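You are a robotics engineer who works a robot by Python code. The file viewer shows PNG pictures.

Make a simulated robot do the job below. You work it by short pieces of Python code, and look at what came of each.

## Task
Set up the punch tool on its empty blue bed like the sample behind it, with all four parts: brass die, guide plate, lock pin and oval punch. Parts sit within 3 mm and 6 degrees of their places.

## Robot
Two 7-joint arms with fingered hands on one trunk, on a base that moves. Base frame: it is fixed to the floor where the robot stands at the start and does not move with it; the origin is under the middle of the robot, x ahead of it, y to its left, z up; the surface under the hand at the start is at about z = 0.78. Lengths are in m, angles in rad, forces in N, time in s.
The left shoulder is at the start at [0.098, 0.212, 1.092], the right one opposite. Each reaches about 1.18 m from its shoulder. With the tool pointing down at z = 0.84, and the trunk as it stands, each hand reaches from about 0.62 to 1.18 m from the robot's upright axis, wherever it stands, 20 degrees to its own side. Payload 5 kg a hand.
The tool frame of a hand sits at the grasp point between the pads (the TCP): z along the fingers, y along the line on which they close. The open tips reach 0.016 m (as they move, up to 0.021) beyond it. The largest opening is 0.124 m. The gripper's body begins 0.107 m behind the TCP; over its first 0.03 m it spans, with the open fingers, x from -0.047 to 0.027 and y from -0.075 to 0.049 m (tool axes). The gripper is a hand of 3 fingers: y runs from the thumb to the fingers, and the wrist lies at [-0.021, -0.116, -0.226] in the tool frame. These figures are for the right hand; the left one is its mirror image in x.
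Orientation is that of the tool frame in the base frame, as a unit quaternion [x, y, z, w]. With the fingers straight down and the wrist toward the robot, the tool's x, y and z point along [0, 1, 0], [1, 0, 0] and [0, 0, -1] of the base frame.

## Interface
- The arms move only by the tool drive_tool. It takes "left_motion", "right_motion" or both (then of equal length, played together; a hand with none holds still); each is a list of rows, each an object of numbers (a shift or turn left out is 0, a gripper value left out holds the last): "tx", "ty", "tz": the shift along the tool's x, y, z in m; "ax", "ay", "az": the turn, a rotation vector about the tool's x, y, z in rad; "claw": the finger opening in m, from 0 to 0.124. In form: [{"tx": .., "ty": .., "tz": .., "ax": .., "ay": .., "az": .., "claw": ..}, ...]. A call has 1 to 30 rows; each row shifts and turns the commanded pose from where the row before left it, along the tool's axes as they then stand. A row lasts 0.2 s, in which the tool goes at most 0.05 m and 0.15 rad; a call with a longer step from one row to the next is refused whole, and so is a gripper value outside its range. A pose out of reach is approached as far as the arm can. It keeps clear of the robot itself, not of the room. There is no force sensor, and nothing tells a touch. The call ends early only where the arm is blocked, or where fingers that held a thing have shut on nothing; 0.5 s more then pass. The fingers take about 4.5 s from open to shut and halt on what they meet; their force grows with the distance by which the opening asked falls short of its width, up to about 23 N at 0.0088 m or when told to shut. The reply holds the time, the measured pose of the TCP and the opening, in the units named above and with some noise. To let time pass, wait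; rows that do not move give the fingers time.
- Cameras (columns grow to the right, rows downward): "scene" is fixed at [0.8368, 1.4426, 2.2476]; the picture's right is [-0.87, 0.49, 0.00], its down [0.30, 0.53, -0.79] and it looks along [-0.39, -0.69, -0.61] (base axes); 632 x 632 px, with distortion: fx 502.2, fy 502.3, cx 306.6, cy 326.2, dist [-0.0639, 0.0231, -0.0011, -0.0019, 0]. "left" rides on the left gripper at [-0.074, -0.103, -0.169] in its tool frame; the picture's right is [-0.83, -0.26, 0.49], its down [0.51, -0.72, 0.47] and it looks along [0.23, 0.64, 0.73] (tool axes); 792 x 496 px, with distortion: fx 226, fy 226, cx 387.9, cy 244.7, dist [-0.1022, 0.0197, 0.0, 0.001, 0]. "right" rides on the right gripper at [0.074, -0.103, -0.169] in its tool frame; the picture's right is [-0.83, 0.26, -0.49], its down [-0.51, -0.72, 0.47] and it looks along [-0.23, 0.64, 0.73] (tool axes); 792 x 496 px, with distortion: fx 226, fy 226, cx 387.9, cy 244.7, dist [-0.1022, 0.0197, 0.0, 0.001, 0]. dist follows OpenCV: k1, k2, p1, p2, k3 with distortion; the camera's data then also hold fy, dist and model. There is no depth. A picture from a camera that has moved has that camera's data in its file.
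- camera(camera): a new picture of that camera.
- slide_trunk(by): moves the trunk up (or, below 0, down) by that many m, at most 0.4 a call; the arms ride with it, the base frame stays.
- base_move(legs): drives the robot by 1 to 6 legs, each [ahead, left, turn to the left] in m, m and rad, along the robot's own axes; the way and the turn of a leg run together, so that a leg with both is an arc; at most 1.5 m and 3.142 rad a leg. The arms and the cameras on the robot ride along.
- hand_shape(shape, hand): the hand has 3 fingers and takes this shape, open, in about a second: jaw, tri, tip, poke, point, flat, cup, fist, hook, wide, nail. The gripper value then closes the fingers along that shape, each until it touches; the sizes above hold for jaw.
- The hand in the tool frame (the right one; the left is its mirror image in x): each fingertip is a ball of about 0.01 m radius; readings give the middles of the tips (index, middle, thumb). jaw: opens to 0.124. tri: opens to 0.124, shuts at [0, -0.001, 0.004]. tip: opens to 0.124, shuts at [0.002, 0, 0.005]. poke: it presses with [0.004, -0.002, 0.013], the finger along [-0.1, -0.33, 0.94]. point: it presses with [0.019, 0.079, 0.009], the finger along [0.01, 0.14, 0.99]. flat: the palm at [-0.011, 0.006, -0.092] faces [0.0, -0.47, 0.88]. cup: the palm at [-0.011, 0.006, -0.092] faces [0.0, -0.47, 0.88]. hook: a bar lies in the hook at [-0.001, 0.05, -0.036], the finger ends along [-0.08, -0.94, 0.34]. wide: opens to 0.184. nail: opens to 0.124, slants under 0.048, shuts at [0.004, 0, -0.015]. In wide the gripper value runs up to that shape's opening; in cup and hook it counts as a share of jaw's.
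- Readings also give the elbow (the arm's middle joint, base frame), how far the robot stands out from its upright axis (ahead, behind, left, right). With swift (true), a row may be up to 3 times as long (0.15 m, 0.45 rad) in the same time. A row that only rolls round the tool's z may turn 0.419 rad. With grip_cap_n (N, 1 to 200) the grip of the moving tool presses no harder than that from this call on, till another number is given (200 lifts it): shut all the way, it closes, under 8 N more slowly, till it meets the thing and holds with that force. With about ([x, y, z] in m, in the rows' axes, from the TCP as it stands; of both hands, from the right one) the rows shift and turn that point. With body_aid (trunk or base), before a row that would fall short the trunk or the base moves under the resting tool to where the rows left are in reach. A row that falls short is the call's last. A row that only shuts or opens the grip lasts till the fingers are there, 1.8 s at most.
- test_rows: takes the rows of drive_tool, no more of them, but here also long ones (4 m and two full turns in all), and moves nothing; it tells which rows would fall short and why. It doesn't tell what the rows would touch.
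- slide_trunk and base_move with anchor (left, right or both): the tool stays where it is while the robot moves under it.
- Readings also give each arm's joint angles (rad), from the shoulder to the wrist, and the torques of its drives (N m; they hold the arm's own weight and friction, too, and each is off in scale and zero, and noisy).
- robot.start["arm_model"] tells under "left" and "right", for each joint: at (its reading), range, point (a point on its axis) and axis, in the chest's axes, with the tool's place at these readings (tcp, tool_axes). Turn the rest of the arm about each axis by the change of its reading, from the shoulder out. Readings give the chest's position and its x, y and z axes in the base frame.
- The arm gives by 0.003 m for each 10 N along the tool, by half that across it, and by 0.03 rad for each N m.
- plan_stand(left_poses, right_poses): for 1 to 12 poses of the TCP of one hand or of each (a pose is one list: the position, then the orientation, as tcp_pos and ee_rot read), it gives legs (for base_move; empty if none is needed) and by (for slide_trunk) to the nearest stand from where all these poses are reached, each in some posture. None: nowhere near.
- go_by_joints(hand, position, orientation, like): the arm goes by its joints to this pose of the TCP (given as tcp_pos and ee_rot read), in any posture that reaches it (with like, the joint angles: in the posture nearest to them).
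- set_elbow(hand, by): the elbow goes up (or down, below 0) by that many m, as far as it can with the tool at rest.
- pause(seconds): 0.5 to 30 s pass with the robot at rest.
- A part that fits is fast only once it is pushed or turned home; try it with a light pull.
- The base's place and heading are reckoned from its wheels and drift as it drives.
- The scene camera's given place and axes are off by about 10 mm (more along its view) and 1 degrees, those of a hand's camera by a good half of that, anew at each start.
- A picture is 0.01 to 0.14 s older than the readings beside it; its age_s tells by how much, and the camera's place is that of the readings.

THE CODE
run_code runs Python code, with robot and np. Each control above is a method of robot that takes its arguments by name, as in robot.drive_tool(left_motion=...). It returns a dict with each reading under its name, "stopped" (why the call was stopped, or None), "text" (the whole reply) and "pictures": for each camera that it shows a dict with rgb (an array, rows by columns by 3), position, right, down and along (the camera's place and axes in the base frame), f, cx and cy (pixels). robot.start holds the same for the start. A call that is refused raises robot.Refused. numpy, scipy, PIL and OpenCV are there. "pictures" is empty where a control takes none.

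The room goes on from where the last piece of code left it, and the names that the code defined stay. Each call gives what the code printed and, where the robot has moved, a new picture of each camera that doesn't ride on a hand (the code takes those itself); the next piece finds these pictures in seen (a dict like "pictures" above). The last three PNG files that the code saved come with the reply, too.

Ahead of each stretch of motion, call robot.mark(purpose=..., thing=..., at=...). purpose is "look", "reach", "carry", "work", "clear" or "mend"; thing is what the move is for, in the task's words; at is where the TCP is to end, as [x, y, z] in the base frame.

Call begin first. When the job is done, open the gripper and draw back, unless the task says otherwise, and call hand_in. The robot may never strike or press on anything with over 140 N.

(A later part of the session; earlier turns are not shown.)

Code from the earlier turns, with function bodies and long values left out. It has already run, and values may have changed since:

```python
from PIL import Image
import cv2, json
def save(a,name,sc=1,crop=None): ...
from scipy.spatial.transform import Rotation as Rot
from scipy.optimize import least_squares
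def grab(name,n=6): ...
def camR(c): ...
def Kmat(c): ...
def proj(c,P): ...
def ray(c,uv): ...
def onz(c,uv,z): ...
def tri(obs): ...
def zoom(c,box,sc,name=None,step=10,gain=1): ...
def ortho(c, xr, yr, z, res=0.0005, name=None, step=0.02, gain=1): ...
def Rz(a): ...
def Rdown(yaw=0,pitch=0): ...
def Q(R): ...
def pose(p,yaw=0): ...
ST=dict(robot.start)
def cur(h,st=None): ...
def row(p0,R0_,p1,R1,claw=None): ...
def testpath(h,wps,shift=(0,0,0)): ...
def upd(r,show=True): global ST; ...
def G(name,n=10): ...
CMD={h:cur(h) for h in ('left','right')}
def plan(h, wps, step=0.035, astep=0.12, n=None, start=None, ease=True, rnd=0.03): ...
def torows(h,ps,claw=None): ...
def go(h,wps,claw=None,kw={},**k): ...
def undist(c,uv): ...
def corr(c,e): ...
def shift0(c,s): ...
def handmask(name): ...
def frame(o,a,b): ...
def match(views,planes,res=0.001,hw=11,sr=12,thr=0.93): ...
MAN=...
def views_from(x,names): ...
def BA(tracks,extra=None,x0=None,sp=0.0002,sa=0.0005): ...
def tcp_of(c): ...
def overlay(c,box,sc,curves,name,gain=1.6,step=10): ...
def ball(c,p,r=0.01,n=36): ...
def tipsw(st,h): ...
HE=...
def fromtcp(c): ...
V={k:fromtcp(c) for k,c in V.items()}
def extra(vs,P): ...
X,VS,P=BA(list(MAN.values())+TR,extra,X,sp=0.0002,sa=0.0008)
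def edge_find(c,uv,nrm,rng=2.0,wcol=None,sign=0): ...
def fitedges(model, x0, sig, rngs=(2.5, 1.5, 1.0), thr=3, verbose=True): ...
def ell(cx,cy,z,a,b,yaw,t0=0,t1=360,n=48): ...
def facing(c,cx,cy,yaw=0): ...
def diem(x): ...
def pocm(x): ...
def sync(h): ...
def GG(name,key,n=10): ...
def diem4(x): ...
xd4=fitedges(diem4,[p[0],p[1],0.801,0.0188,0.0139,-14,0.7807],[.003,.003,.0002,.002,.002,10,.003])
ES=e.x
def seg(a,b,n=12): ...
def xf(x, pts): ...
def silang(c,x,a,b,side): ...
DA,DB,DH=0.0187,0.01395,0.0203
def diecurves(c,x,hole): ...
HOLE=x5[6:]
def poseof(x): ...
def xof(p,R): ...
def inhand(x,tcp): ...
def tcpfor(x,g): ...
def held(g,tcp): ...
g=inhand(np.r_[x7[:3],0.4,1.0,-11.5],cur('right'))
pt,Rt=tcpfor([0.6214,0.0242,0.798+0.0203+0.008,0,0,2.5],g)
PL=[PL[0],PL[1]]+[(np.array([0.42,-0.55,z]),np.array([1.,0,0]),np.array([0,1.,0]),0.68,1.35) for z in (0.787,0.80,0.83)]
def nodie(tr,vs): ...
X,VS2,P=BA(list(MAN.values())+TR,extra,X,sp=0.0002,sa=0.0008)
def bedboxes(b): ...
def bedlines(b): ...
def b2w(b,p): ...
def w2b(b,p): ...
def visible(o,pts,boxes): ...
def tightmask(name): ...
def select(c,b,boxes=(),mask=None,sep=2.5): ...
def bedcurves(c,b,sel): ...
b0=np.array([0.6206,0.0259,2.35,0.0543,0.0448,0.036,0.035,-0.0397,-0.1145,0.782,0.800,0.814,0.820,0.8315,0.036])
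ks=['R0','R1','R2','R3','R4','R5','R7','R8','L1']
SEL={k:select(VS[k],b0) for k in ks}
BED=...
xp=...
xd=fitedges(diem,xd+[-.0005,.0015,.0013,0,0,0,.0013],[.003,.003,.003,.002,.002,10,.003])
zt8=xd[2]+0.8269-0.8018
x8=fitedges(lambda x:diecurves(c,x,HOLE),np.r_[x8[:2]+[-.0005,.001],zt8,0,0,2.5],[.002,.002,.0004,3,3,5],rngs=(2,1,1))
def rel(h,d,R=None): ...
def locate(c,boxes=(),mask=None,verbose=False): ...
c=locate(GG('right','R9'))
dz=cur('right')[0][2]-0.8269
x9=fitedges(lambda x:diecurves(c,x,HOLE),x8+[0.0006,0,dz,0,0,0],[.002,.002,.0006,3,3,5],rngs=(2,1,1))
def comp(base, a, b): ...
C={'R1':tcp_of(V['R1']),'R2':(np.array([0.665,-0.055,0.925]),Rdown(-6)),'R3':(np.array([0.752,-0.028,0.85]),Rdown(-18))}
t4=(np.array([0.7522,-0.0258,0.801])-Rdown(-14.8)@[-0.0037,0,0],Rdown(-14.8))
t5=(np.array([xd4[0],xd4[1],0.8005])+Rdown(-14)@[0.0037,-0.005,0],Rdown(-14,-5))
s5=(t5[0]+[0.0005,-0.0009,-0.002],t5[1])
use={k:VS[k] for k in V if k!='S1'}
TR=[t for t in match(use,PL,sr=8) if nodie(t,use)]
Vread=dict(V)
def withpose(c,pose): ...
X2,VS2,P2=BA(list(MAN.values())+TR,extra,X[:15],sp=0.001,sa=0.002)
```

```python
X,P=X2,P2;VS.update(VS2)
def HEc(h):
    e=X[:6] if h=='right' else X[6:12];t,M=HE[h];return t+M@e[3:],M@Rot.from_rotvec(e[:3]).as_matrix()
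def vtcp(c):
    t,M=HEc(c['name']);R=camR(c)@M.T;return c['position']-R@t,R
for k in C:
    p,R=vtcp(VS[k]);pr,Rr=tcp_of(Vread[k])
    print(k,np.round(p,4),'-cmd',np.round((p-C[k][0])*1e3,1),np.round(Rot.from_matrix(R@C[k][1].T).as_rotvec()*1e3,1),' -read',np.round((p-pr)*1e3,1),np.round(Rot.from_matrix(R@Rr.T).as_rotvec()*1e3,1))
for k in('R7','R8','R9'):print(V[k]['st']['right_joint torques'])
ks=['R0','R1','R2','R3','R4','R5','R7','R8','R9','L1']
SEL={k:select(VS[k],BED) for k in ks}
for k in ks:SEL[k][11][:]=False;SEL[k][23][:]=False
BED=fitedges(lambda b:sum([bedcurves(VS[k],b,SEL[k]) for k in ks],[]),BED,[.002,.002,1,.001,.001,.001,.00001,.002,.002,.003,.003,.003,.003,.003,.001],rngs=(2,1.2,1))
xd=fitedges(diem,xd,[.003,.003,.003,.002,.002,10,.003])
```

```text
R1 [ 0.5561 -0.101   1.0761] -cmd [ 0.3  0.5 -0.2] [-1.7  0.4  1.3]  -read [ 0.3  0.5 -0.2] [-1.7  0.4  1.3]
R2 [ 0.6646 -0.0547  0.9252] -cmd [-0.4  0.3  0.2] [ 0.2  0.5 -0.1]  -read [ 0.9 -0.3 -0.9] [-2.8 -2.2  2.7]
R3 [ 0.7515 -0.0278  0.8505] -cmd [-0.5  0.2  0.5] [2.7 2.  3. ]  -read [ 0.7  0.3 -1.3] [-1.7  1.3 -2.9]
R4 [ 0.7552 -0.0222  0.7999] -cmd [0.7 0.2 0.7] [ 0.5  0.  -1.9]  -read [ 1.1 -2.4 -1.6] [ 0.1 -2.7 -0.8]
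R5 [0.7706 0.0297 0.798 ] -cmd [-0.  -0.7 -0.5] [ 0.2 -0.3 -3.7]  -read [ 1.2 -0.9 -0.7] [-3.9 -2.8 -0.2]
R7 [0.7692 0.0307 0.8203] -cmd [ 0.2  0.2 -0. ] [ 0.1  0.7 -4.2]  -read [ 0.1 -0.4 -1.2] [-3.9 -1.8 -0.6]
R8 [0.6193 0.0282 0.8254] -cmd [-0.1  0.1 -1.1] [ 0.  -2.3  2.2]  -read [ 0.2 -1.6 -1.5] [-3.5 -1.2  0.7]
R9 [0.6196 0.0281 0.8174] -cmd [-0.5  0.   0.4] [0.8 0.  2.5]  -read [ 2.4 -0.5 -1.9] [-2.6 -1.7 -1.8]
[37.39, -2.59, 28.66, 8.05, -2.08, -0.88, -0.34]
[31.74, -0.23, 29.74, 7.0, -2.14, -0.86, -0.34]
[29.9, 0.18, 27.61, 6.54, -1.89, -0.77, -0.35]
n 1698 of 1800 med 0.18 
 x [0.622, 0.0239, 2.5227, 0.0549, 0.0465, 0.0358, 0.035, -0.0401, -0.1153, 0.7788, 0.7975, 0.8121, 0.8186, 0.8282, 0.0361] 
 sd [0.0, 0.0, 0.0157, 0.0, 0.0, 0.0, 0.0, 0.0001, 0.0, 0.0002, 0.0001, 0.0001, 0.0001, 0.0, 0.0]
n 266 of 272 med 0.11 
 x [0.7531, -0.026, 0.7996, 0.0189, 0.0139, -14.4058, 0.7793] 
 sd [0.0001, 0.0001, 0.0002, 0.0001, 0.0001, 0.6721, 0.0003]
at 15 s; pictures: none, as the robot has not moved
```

```python
CMD['right']=C['R9']
def GG(name,key,n=10):
    c=withpose(G(name,n),CMD[name]);V[key]=c
    VS[key]=corr(c,X[:6] if name=='right' else X[6:12]);return VS[key]
def locate(c,boxes=(),mask=None,verbose=False,sa=0.002,sp=0.0012):
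    sel=select(c,BED,boxes,mask);sel[11][:]=False;sel[23][:]=False
    e=fitedges(lambda e:bedcurves(corr(c,e),BED,sel),np.zeros(6),[sa]*3+[sp]*3,rngs=(2.5,1.2,1),verbose=verbose)
    c2=corr(c,e);p,R=vtcp(c2);q,Rq=tcp_of(c);print('visual tcp',np.round(p,4),'-cmd mm',np.round((p-q)*1e3,1),'mrad',np.round(Rot.from_matrix(R@Rq.T).as_rotvec()*1e3,1));return c2
for k in('R8','R9'):locate(corr(V[k],X[:6]))
r=go('right',[rel('right',[0.0006,0,-0.0035])],step=0.002);print(ST['right_joint torques'])
c=VS['R10']=locate(GG('right','R10'))
ims=[]
for k in('R8','R9','R10'):
    cc=VS[k];x0=held(g,vtcp(cc));x0[2]-=0.0005
    x=fitedges(lambda x:diecurves(cc,x,HOLE),x0,[.002,.002,.0005,3,3,5],rngs=(2,1,1))
    print('die top',np.round(w2b(BED,x[:3]),4),'bottom',np.round(w2b(BED,xf(x,[[0,0,-DH]])),4))
    ims.append(overlay(cc,(362,265,417,325),10,[m[1] for m in diecurves(cc,x,HOLE)]+[(ell(BED[0],BED[1],BED[10],.0197,.015,BED[2]),1)],None,3))
Image.fromarray(np.hstack(ims)).save('a.png')
```

```text
visual tcp [0.6195 0.028  0.8251] -cmd mm [ 0.  -0.1 -1.4] mrad [-0.3 -0.7  1.7]
visual tcp [0.6197 0.028  0.8172] -cmd mm [-0.4 -0.1  0.2] mrad [-0.1  0.8  1.9]
stopped: None t 15.7
left [0.4887 0.5549 1.0917] rot [ 0.    0.   -0.16] w 0.1236 elbow [0.1171, 0.7016, 0.9787]
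right [0.6176 0.0289 0.8191] rot [ 0.24 -5.91  0.08] w 0.0212 elbow [0.3002, -0.3899, 0.9546]
3 rows; err mm [-3.1  0.8  5.6] deg [0.2  0.26 0.17] tips [[0.0087, 0.0207, 0.0048], [-0.0159, 0.0217, 0.0047], [0.0009, -0.0209, 0.0031]]
[28.2, 0.06, 24.27, 4.91, -1.72, -0.66, -0.28]
visual tcp [0.6199 0.0283 0.8173] -cmd mm [-0.8  0.2  3.8] mrad [0.6 1.  4. ]
n 99 of 104 med 0.22 
 x [0.6212, 0.024, 0.8249, -0.0379, 0.7031, 3.3484] 
 sd [0.0004, 0.0002, 0.0004, 0.5259, 0.6128, 1.3988]
die top [-8.000e-04  1.000e-04  8.249e-01] bottom [[-1.100e-03  1.000e-04  8.046e-01]]
n 103 of 104 med 0.2 
 x [0.6218, 0.0239, 0.8165, -1.0678, 0.5552, -0.4279] 
 sd [0.0003, 0.0002, 0.0004, 0.4672, 0.5823, 1.1747]
die top [-2.000e-04  0.000e+00  8.165e-01] bottom [[-4.000e-04 -4.000e-04  7.962e-01]]
n 98 of 104 med 0.12 
 x [0.6218, 0.0242, 0.8167, -1.5955, -0.0457, -1.9737] 
 sd [0.0003, 0.0002, 0.0004, 0.4154, 0.595, 1.0999]
die top [-3.000e-04  3.000e-04  8.167e-01] bottom [[-3.000e-04 -3.000e-04  7.964e-01]]
at 16 s; pictures: scene, a.png
```

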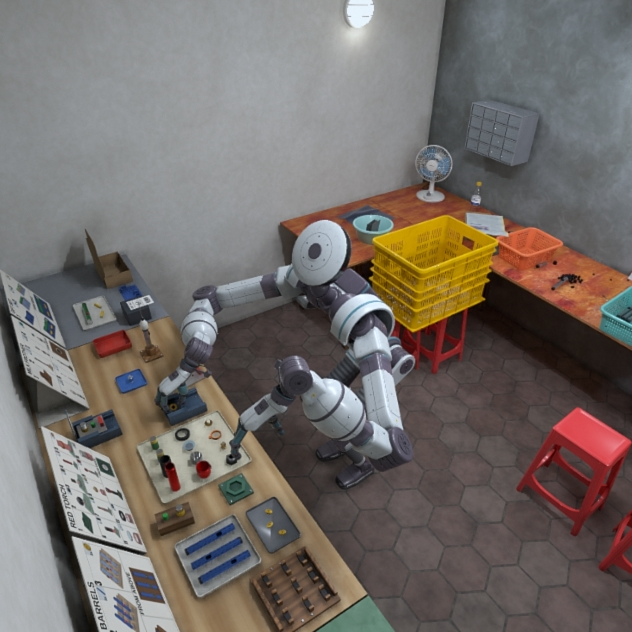

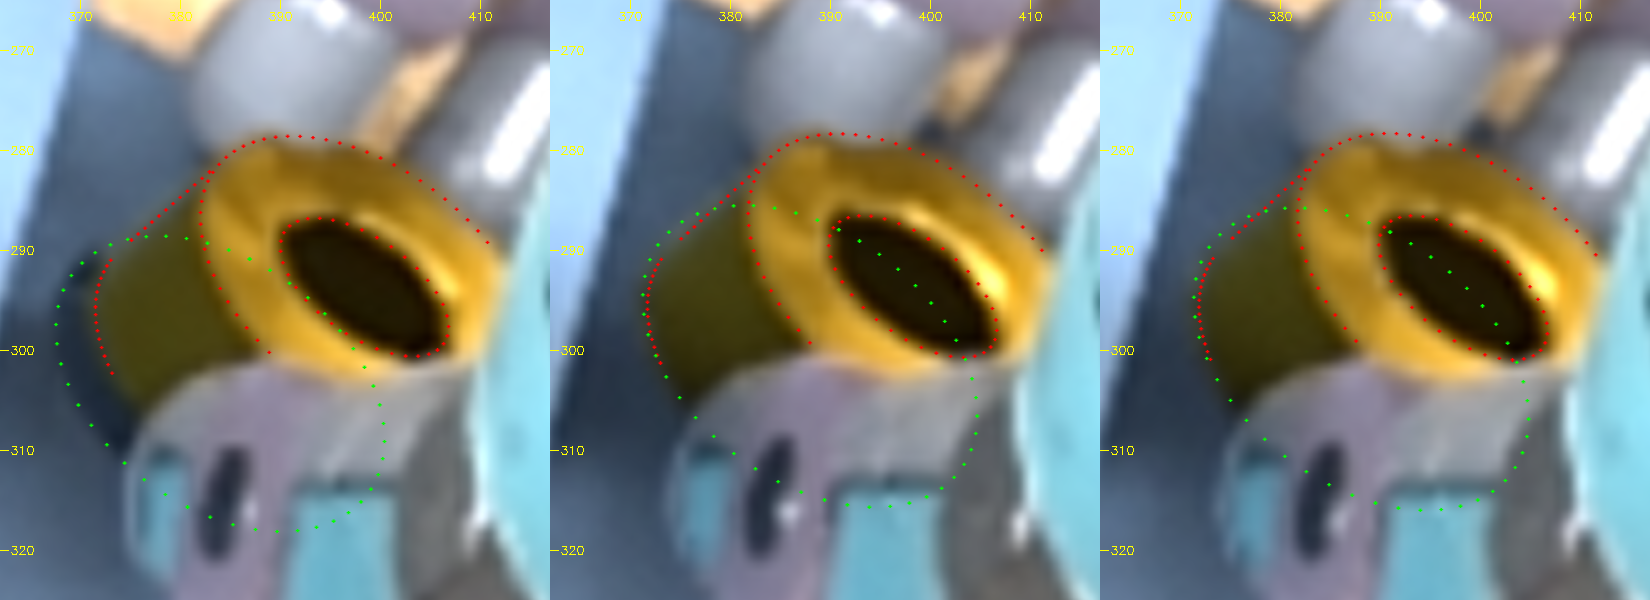

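```python
big=grab('right',40);c=dict(VS['R10']);c['rgb']=big['rgb'];VS['R10']=c
def chroma(c,k=5,off=100):
    d=dict(c);a=c['rgb'];y=(a[...,0]+a[...,1])/2-a[...,2];d['rgb']=np.repeat((y*k+off)[...,None],3,2);return d
def blue(c,k=5):
    d=dict(c);d['rgb']=np.repeat(c['rgb'][...,2:]*k,3,2);return d
pk=ell(BED[0],BED[1],0.797,.0197,.015,BED[2])
rows_=[]
for k in('R8','R10'):
    cc=VS[k];rows_.append(np.hstack([overlay(v,(362,272,414,314),10,[(pk,1)],None,gn) for v,gn in((cc,4),(chroma(cc),1),(blue(cc),1))]))
Image.fromarray(np.vstack(rows_)).save('a.png')
CMD['left']=tcp_of(V['L1'])
cl=locate(GG('left','L10',30),boxes=[((-0.06,-0.025,0.8),(0.06,0.025,0.9))],sa=0.003,sp=0.001)
overlay(cl,(640,105,740,175),14,[xf(x,ell(0,0,0,DA,DB,0)),xf(x,ell(0,0,-DH,DA,DB,0)),(pk,1)],'b.png',2.5);
```

```text
visual tcp [0.4909 0.5557 1.0899] -cmd mm [ 0.9 -0.8 -0.5] mrad [ 0.6 -1.4  3.4]
at 16 s; pictures: a.png, b.png
```

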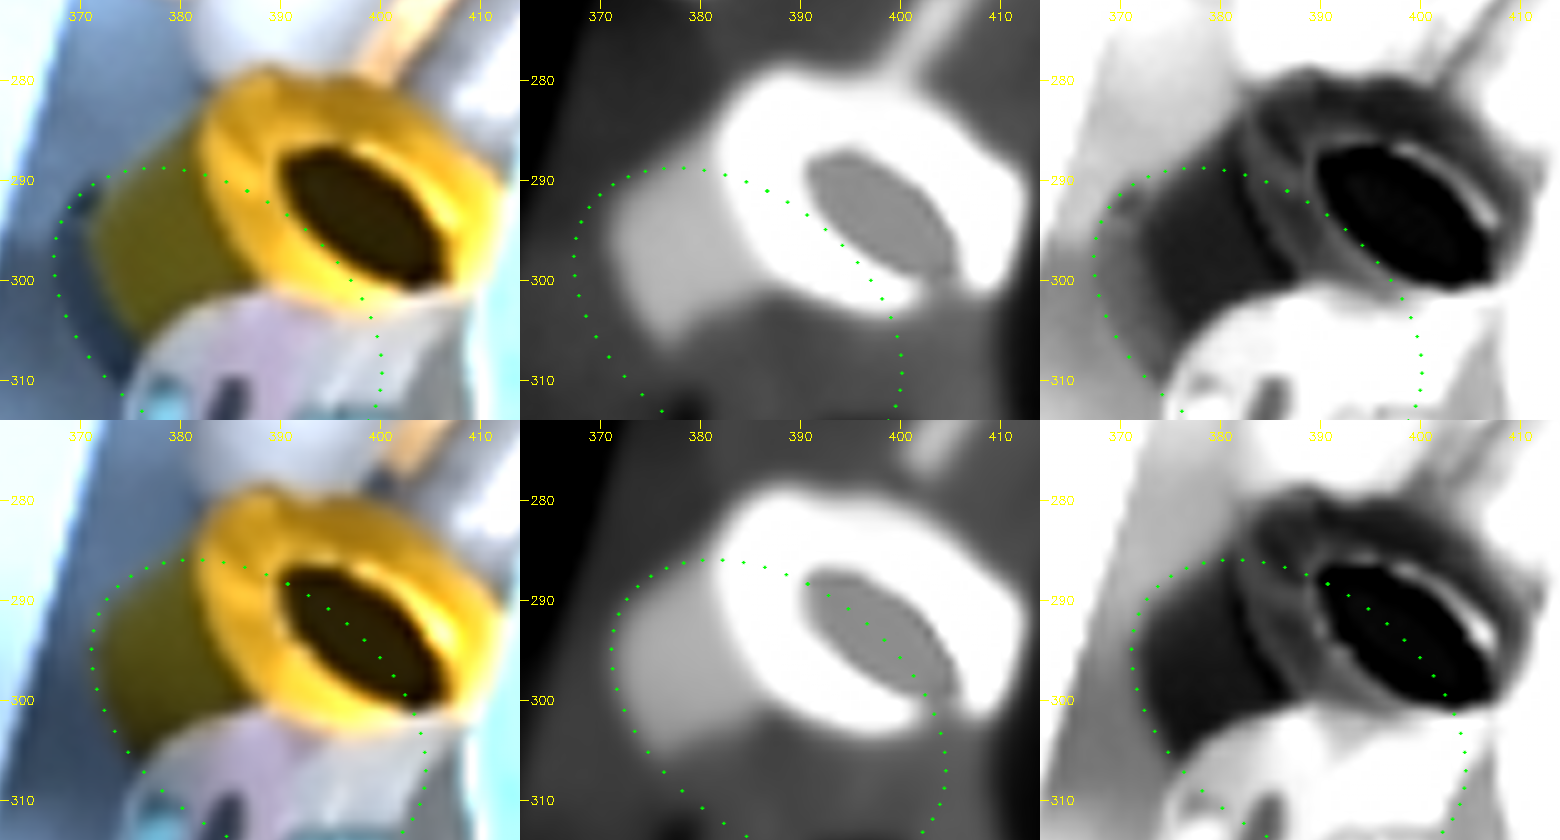

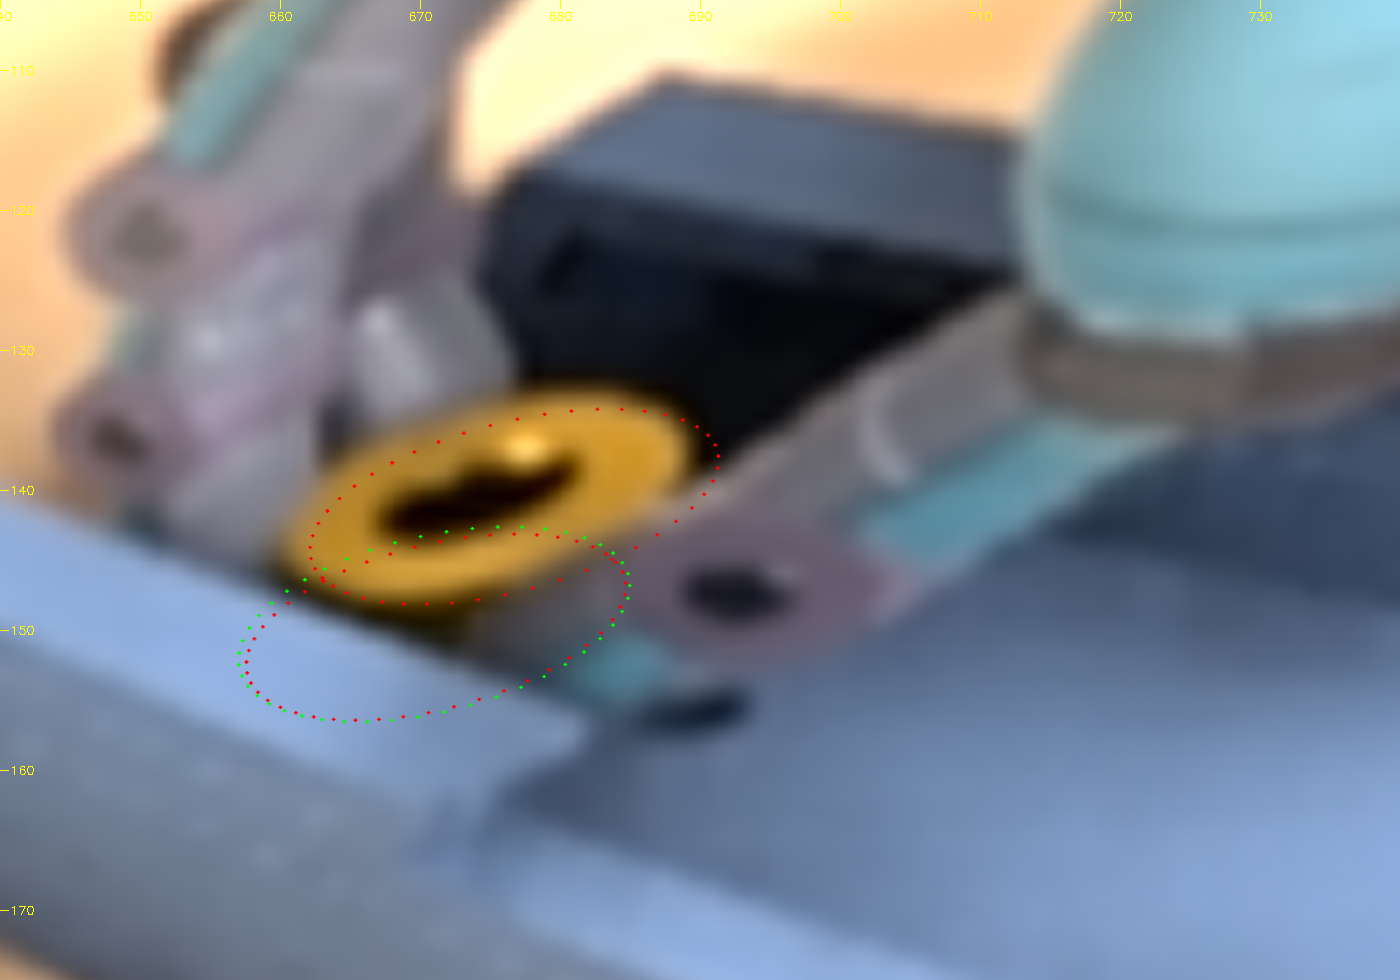

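```python
def allbed(c,b=None):
    b=BED if b is None else b
    o=w2b(b,c['position']);B=bedboxes(b);return [b2w(b,l[visible(o,l,B)]) for l in bedlines(b) if visible(o,l,B).any()]
ph=ell(*b2w(BED,[-0.0322,0,0.797]),.0047,.0047,0,n=16)
Image.fromarray(np.vstack([overlay(cc,(615,100,792,210),8,allbed(cc)+[(pk,1),(ph,1)],None,2.5) for cc in(VS['L1'],cl)])).save('a.png')
```

```text
at 16 s; pictures: a.png
```

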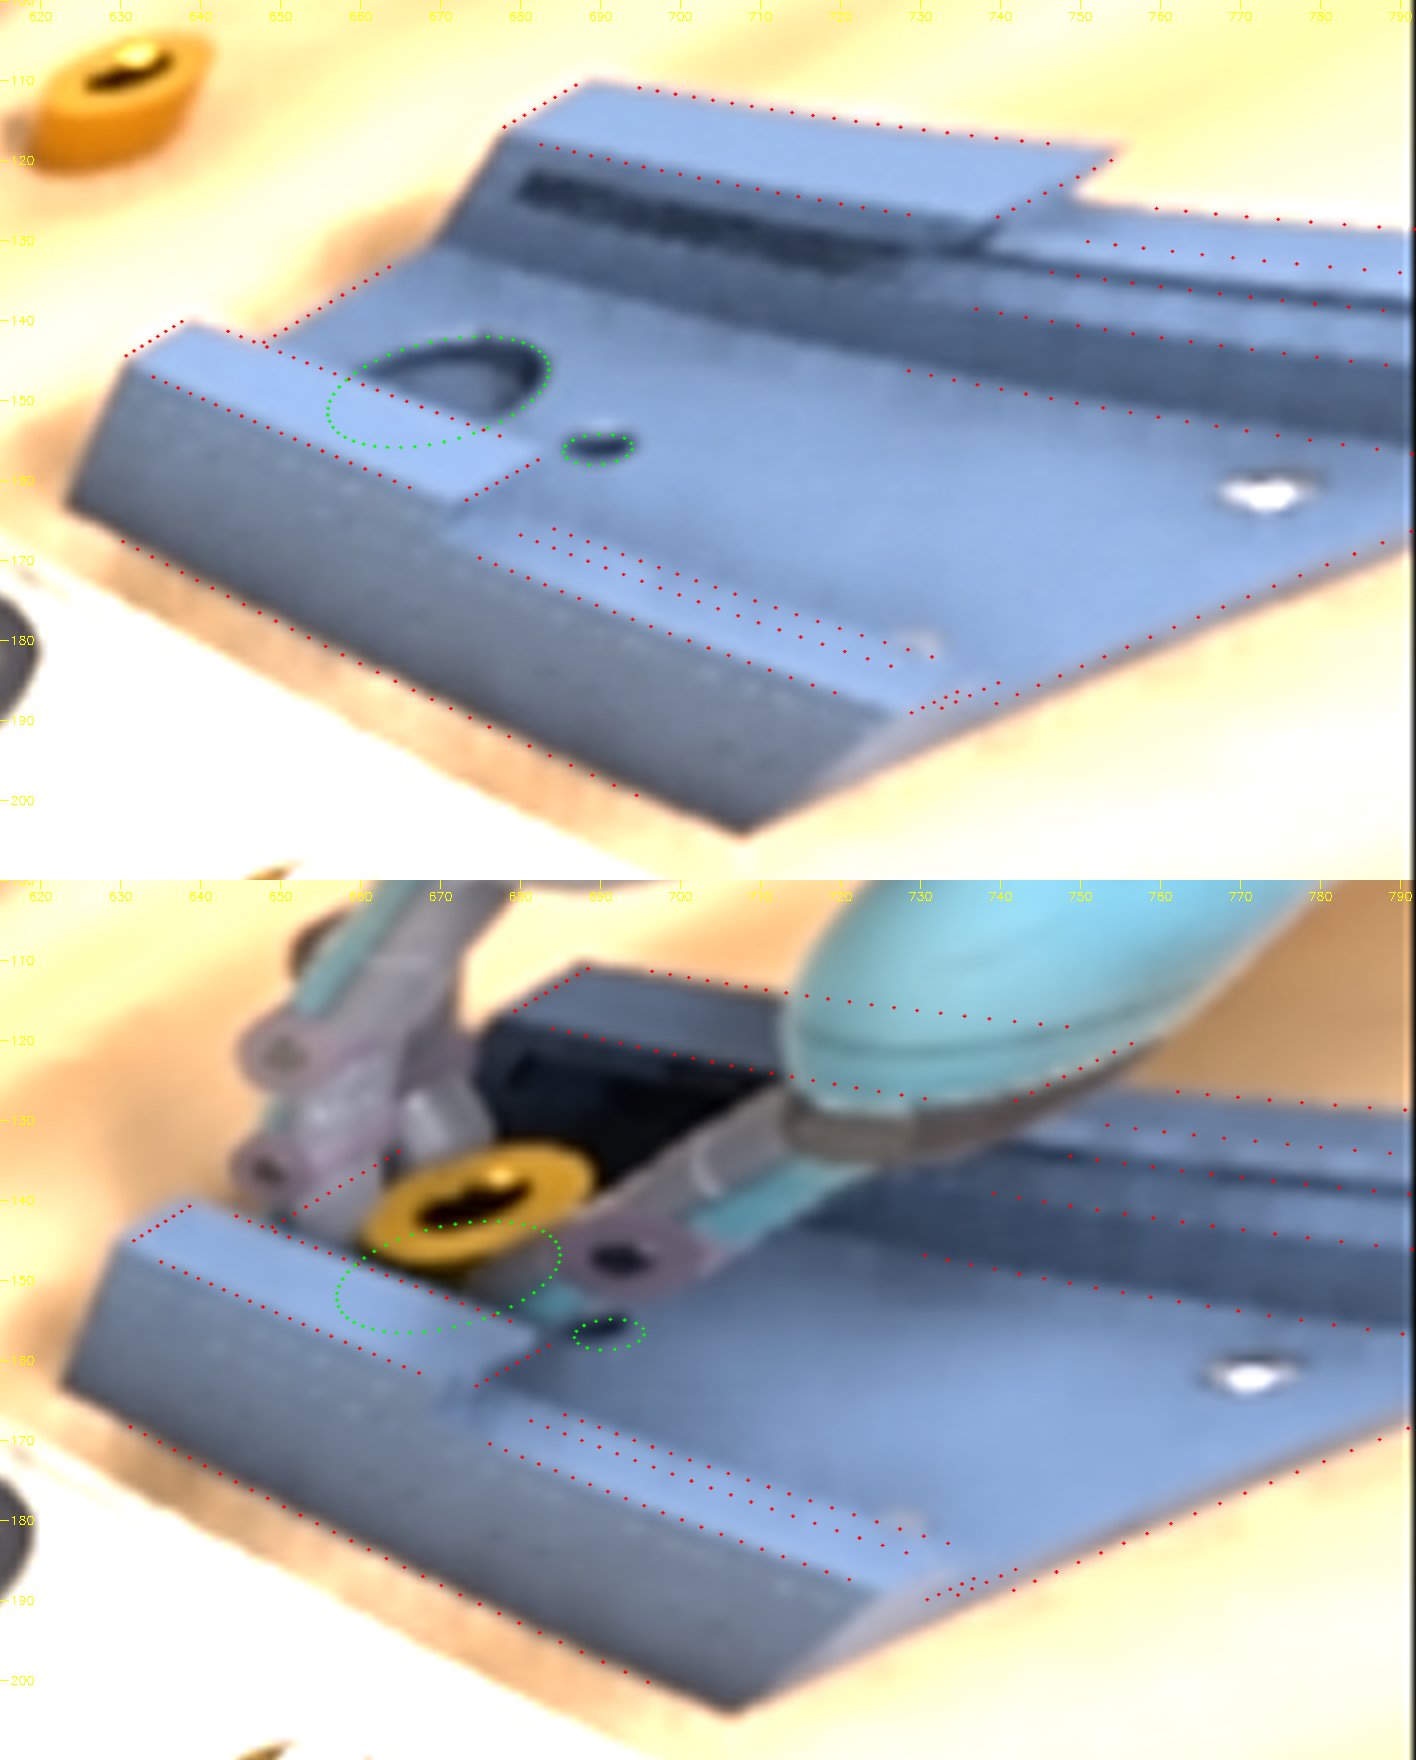

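```python
def gray(c): return np.clip(c['rgb'].mean(2)*1.3,0,255).astype(np.uint8)
def register(ref,c,mask=None,z=0.8):
    m=handmask(ref['name']) if mask is None else mask
    p0=cv2.goodFeaturesToTrack(gray(ref),400,0.01,6,mask=m,blockSize=5)
    p1,ok,err=cv2.calcOpticalFlowPyrLK(gray(ref),gray(c),p0,None,winSize=(15,15),maxLevel=2,criteria=(3,50,1e-3))
    ok=(ok[:,0]>0)&(err[:,0]<6);p0=p0[ok,0];p1=p1[ok,0]
    d=undist(ref,p0)@camR(ref).T;t=np.clip((z-ref['position'][2])/np.minimum(d[:,2],-1e-3),0,0.8/np.linalg.norm(d,axis=1));W=ref['position']+d*t[:,None]
    s=least_squares(lambda e:np.r_[(proj(corr(ref,e),W)-p1).ravel()/0.1,e/([.01]*3+[.002]*3)],np.zeros(6),loss='cauchy',x_scale=[.001]*6)
    print('reg',len(W),np.round(s.x*1e3,2),np.median(np.abs(s.fun))*0.1)
    o=corr(ref,s.x);o['rgb']=c['rgb'];return o
cl=register(VS['L1'],cl)
def dj(x):
    return diecurves(VS['R10'],x,HOLE)+[(cl,xf(x,ell(0,0,0,DA,DB,0,-130,130,50)),(1,0.5,-1.5))]
xj=fitedges(dj,x,[.002,.002,.002,3,3,5],rngs=(2,1,1))
print('die top',np.round(w2b(BED,xj[:3]),4),'bottom',np.round(w2b(BED,xf(xj,[[0,0,-DH]])),4))
xl=fitedges(lambda x:dj(x)[-1:],xj,[.002,.002,.0001,.01,.01,8],rngs=(2,1,1))
print('die top',np.round(w2b(BED,xl[:3]),4))
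xp=fitedges(lambda x:pocm(x)+[(VS[k],ell(*x[:6])) for k in('R4','R5','R7')],[BED[0],BED[1],0.797,.0196,.015,2.5,*b2w(BED,[-.0322,0,0])[:2],.0046],[.003,.003,.003,.002,.002,10,.003,.003,.002],rngs=(1.5,1,1))
print(w2b(BED,xp[:3]),w2b(BED,[xp[6],xp[7],0]))
overlay(cl,(645,120,705,165),20,[xf(xj,ell(0,0,0,DA,DB,0)),(ph,1),(ell(BED[0],BED[1],0.8167,DA,DB,2.5),2)]+[(a,1) for a in allbed(cl)],'b.png',2.5)
Image.fromarray(np.hstack([ortho(VS[k],(0.598,0.646),(-0.001,0.049),0.797,0.0001,None,0.01,3) for k in('R2','R3','R4')])).save('c.png')
```

```text
reg 291 [ 1.42 -0.43 -0.36 -0.17  1.18 -1.55] 0.07609096469514043
n 147 of 154 med 0.2 
 x [0.6211, 0.0246, 0.8176, -2.0297, -0.4186, -1.7746] 
 sd [0.0002, 0.0001, 0.0002, 0.3527, 0.5426, 0.8923]
die top [-9.000e-04  7.000e-04  8.176e-01] bottom [[-0.0008 -0.      0.7973]]
n 50 of 50 med 0.31 
 x [0.6209, 0.0247, 0.8176, -2.0301, -0.4187, 3.4312] 
 sd [0.0002, 0.0002, 0.0001, 0.01, 0.01, 1.7106]
die top [-0.0011  0.0009  0.8176]
n 293 of 396 med 0.2 
 x [0.6219, 0.0241, 0.7957, 0.0197, 0.0148, 0.3365, 0.5897, 0.0228, 0.0046] 
 sd [0.0, 0.0001, 0.0001, 0.0001, 0.0001, 0.4969, 0.0001, 0.0001, 0.0001]
[-9.29894598e-05  1.98718905e-04  7.95659671e-01] [-0.03234555  0.00025862  0.        ]
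at 16 s; pictures: b.png, c.png
```

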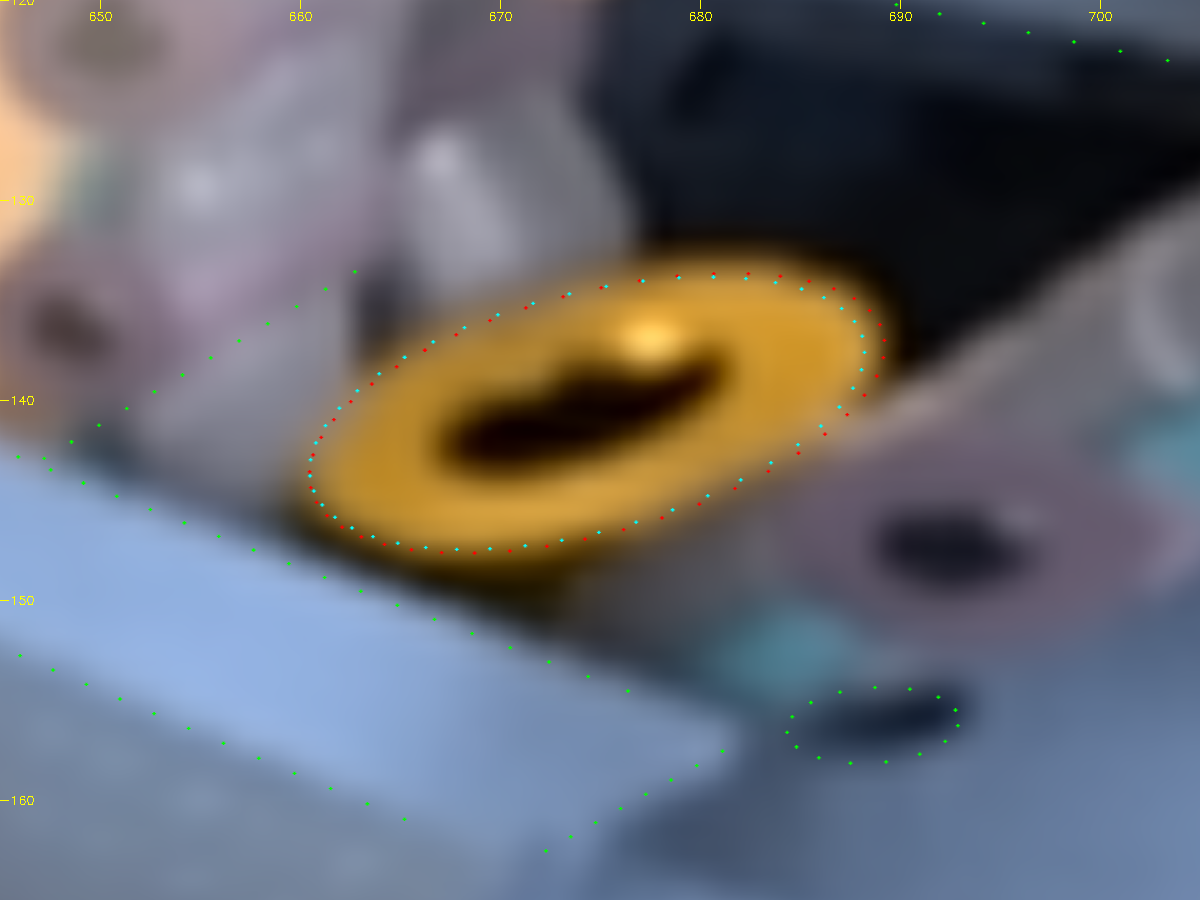

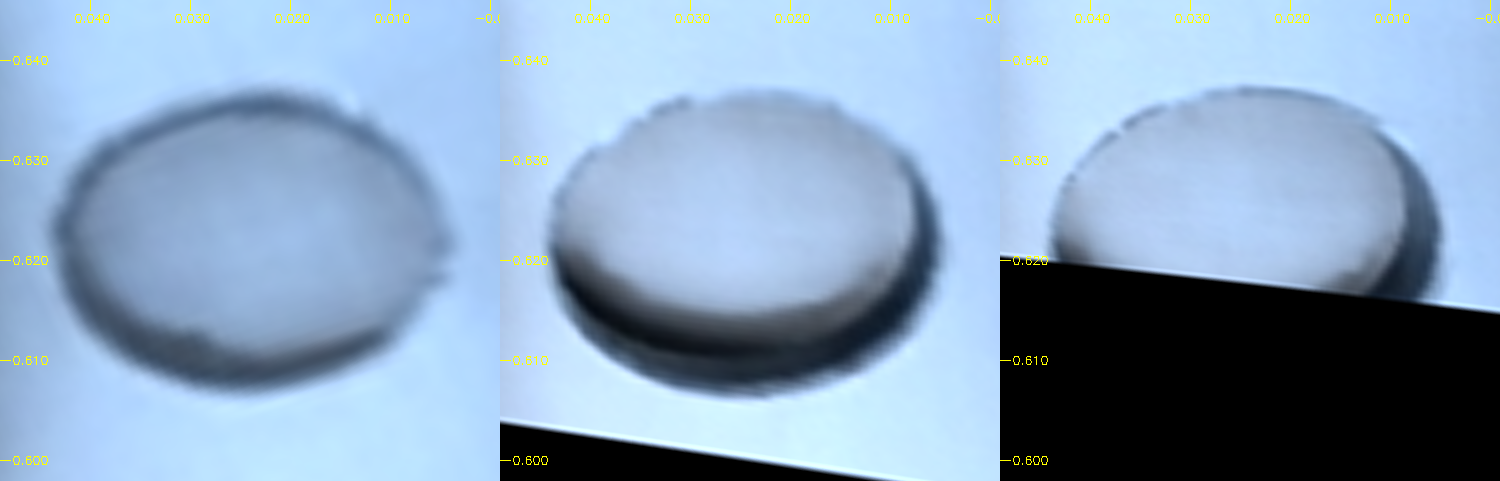

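```python
def about(pose,pivot_tool,d,yaw=0,tilt=(0,0)):
    p,R=pose;w=p+R@pivot_tool;M=Rot.from_rotvec([tilt[0],tilt[1],yaw],degrees=True).as_matrix();R2=M@R;return w+np.array(d)-R2@pivot_tool,R2
def play(h,ps,claw=None,**kw):
    r=robot.drive_tool(**{h+'_motion':torows(h,ps,claw)},**kw);upd(r,False);CMD[h]=ps[-1];p,R=cur(h)
    print('stopped',r['stopped'],'t',r['time_s'],'cmd',np.round(CMD[h][0],4),'read-cmd mm',np.round((p-CMD[h][0])*1e3,1),'w',ST[h+'_gripper_width'],ST[h+'_fingertips'],ST[h+'_joint torques']);return r
b=CMD['right']
robot.mark(purpose='carry',thing='brass die',at=list(map(float,b[0])))
ps=[about(b,g[0],[0,0,0.0035],0),about(b,g[0],[0.0002,0.0001,0.0058],1.0),about(b,g[0],[0.0002,0.0001,0.0058],2.0),about(b,g[0],[0.0002,0.0001,0.0045],2.0),about(b,g[0],[0.0002,0.0001,0.003],2.0),about(b,g[0],[0.0002,0.0001,0.0015],2.0),about(b,g[0],[0.0002,0.0001,0.0005],2.0)]
r=play('right',ps)
def diecheck(key):
    cc=VS[key]=locate(GG('right',key));x0=held(g,vtcp(cc));x0[2]-=0.0005
    x=fitedges(lambda x:diecurves(cc,x,HOLE),x0,[.002,.002,.0005,3,3,5],rngs=(2,1,1))
    print('die top',np.round(w2b(BED,x[:3]),4),'bottom',np.round(w2b(BED,xf(x,[[0,0,-DH]])),4))
    cl=register(VS['L1'],GG('left','Ltmp',20))
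    Image.fromarray(np.hstack([overlay(cc,(362,265,422,325),12,[m[1] for m in diecurves(cc,x,HOLE)]+[(pk,1)],None,3),overlay(cl,(645,110,705,170),12,[xf(x,ell(0,0,0,DA,DB,0)),(ell(BED[0],BED[1],0.8167,DA,DB,2.5),2)],None,2.5)])).save('a.png');return x
x=diecheck('R11')
```

```text
stopped None t 17.1 cmd [0.6207 0.0281 0.814 ] read-cmd mm [-2.2  1.6  4.3] w 0.0223 [[0.0089, 0.0191, 0.0055], [-0.0147, 0.0212, 0.0042], [-0.0003, -0.0201, 0.0028]] [27.92, 0.9, 25.5, 5.4, -1.46, -0.59, -0.4]
visual tcp [0.6204 0.0291 0.8172] -cmd mm [-0.4  1.   3.2] mrad [-3.7  0.2  2.4]
n 94 of 104 med 0.19 
 x [0.6229, 0.025, 0.8165, -2.9714, -0.371, 3.1445] 
 sd [0.0003, 0.0002, 0.0004, 0.5008, 0.6493, 1.1063]
die top [0.0009 0.0011 0.8165] bottom [[0.001  0.     0.7962]]
reg 368 [ 0.87 -0.38 -0.42 -0.17  0.83 -1.  ] 0.055407779289964765
at 17 s; pictures: scene, a.png
```

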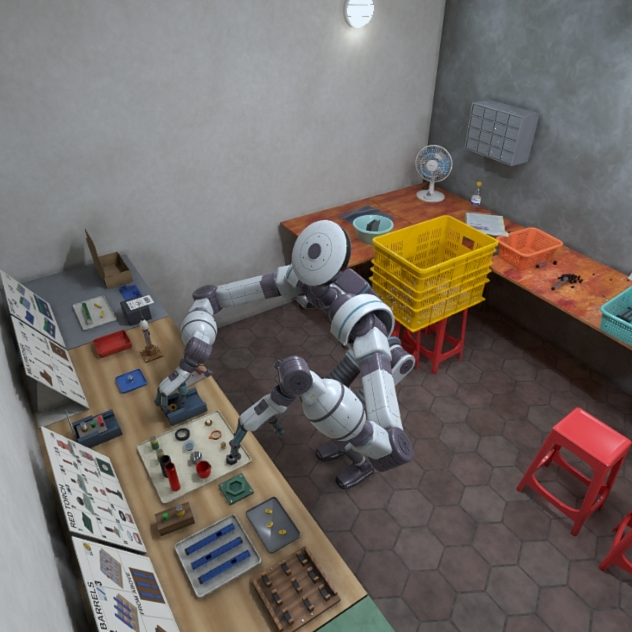

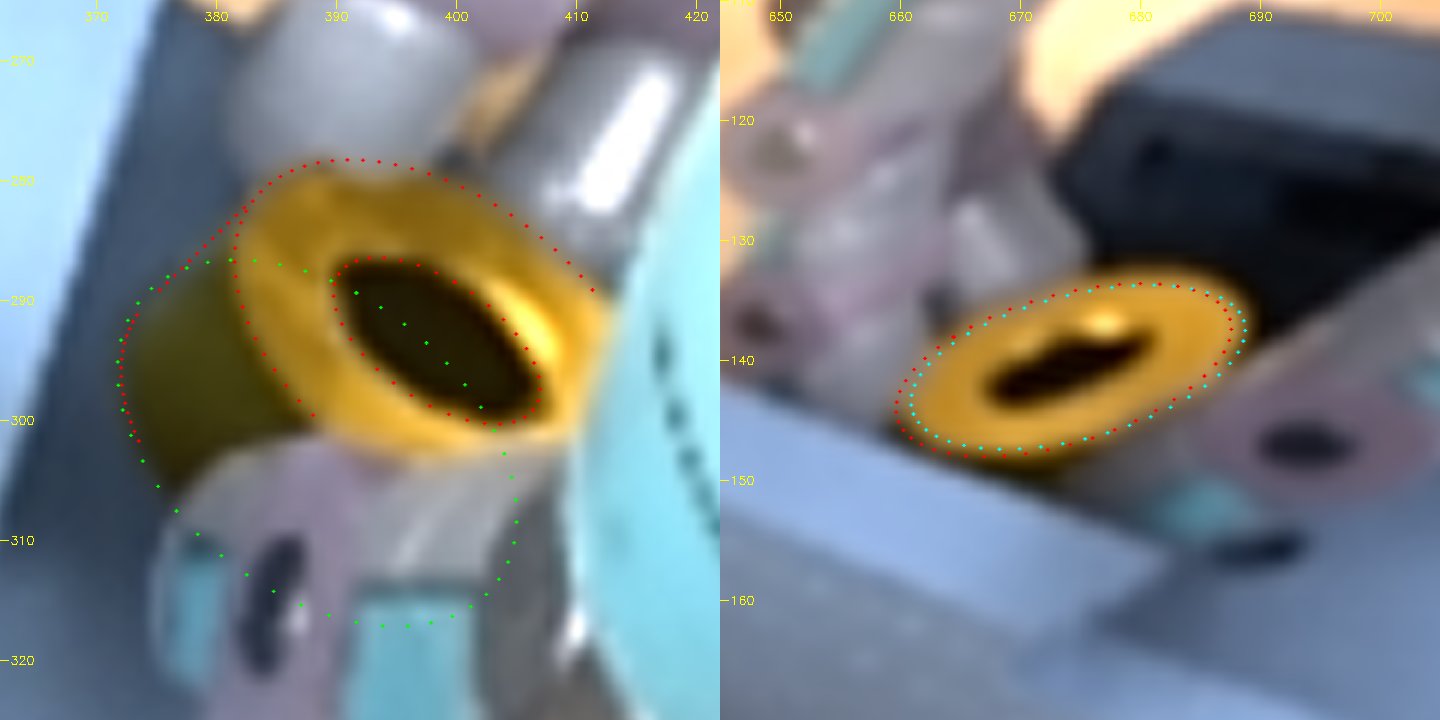

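```python
b=CMD['right']
ps=[about(b,g[0],[-0.0003,0.0006,0.0016]),about(b,g[0],[-0.0006,0.0014,0.002]),about(b,g[0],[-0.0007,0.0022,0.002]),about(b,g[0],[-0.0007,0.0022,0.001])]
r=play('right',ps)
x=diecheck('R12')
```

```text
stopped None t 18.0 cmd [0.62   0.0303 0.815 ] read-cmd mm [-1.2 -1.3  4.1] w 0.0222 [[0.0089, 0.0191, 0.0055], [-0.0152, 0.0216, 0.004], [-0.0009, -0.0203, 0.0029]] [28.92, -1.06, 25.74, 6.28, -1.61, -1.26, -0.23]
visual tcp [0.62   0.0297 0.8171] -cmd mm [-0.  -0.6  2.1] mrad [-4.2  0.9  2. ]
n 94 of 104 med 0.2 
 x [0.6226, 0.0254, 0.8164, -4.7179, -0.4714, 2.625] 
 sd [0.0004, 0.0002, 0.0004, 0.561, 0.6563, 1.1485]
die top [6.000e-04 1.500e-03 8.164e-01] bottom [[ 7.000e-04 -2.000e-04  7.962e-01]]
reg 365 [ 0.89 -0.44 -0.07 -0.02  0.66 -1.04] 0.05299596699336462
at 18 s; pictures: scene, a.png
```

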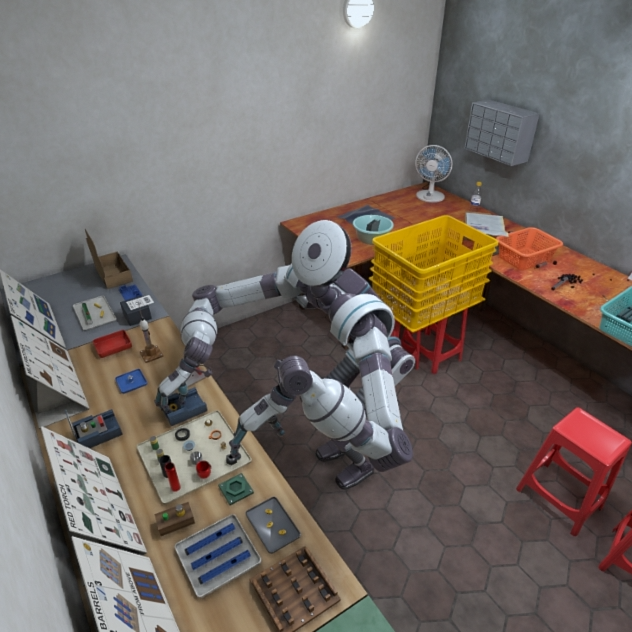

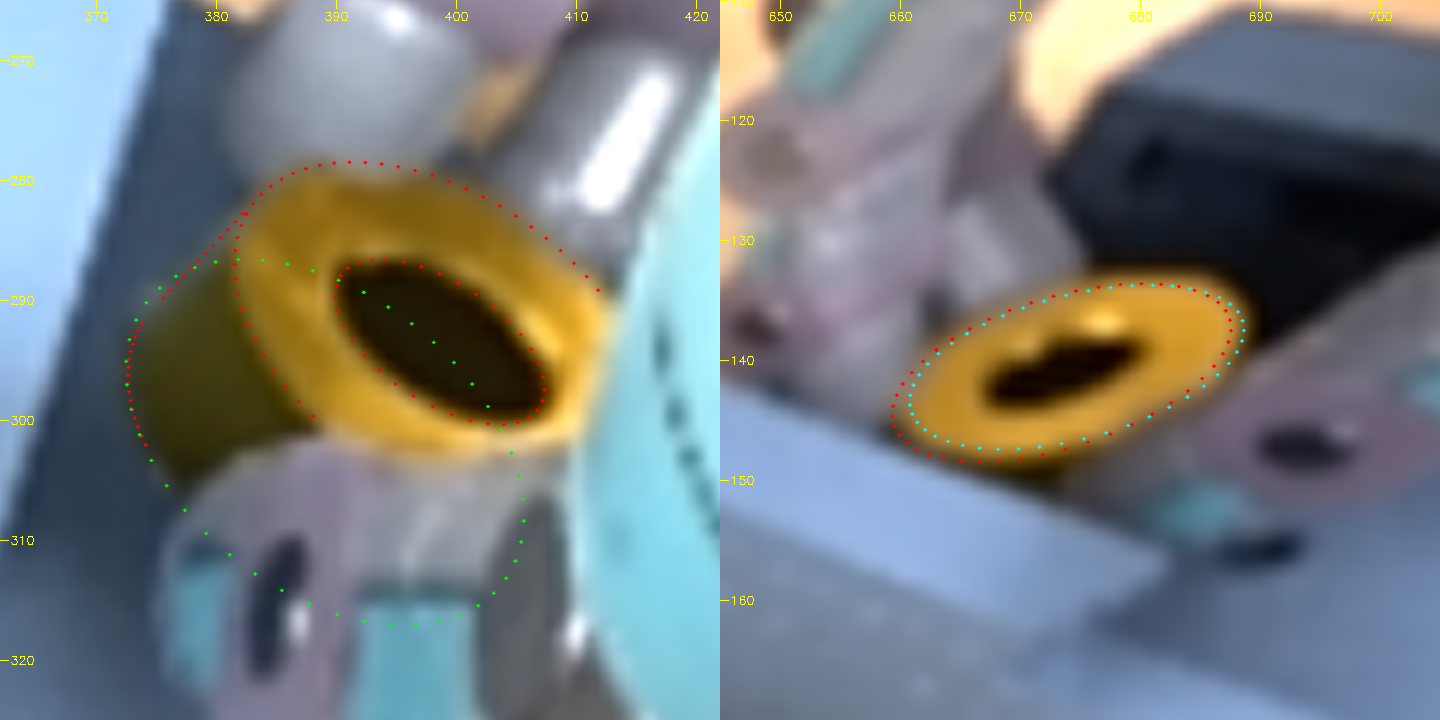

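```python
cl=register(VS['L1'],GG('left','Ltmp',30));c=VS['R12'];p,R=vtcp(c)
T=p+np.array(ST['right_fingertips'])@R.T;print(w2b(BED,T))
F=T.copy();F[:,2]=BED[10]
Sx=corr(G('scene',30),ES)
a=overlay(cl,(645,120,715,170),14,[ball(cl,t) for t in T]+[(F,1),(ph,2)],None,3)
b_=overlay(c,(360,265,430,335),10,[ball(c,t) for t in T]+[(F,1),(ph,2)],None,3)
Image.fromarray(np.hstack([a,b_])).save('a.png')
overlay(Sx,(150,380,205,430),18,[ball(Sx,t) for t in T]+[(F,1),(ph,2)],'b.png',2)
xl=fitedges(lambda x:[(cl,xf(x,ell(0,0,0,DA,DB,0,-130,130,50)),(1,0.5,-1.5))],np.r_[xj[:3],0,0,2.5],[.002,.002,.0001,.01,.01,8],rngs=(2,1,1))
print('die top',np.round(w2b(BED,xl[:3]),4))
for k in('R8','R9','R10','R11','R12'):
    a=VS['R8']['rgb'][280:303,380:410];b_=VS[k]['rgb'][280:303,380:410];f=lambda v:np.clip(v[...,0]-v[...,2],0,40).astype(np.float32)
    w=cv2.findTransformECC(f(a),f(b_),np.eye(2,3,dtype=np.float32),cv2.MOTION_AFFINE)[1];print(k,np.round(w[:,:2]@[18,13]+w[:,2]-[18,13],2),np.round(w[:,:2],3).tolist())
```

```text
reg 364 [ 0.84 -0.53 -0.07  0.03  0.64 -1.08] 0.04994811273402888
[[ 0.01786871  0.01461438  0.81366702]
 [ 0.01999149 -0.00949807  0.81550917]
 [-0.02166526  0.00514166  0.81208807]]
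n 35 of 50 med 0.26 
 x [0.6222, 0.0237, 0.8176, -0.0001, 0.0, 5.4911] 
 sd [0.0002, 0.0002, 0.0001, 0.01, 0.01, 2.0557]
die top [ 2.000e-04 -3.000e-04  8.176e-01]
R8 [0. 0.] [[1.0, 0.0], [-0.0, 1.0]]
R9 [-0.45 -0.36] [[0.984000027179718, 0.00800000037997961], [-0.0020000000949949026, 0.9769999980926514]]
R10 [-0.35 -0.13] [[0.9909999966621399, 0.01899999938905239], [-0.003000000026077032, 0.9919999837875366]]
R11 [-0.74 -0.92] [[0.968999981880188, 0.012000000104308128], [-0.0729999989271164, 0.9509999752044678]]
R12 [-0.57 -1.01] [[0.9819999933242798, 0.014000000432133675], [-0.10400000214576721, 0.9309999942779541]]
at 18 s; pictures: a.png, b.png
```

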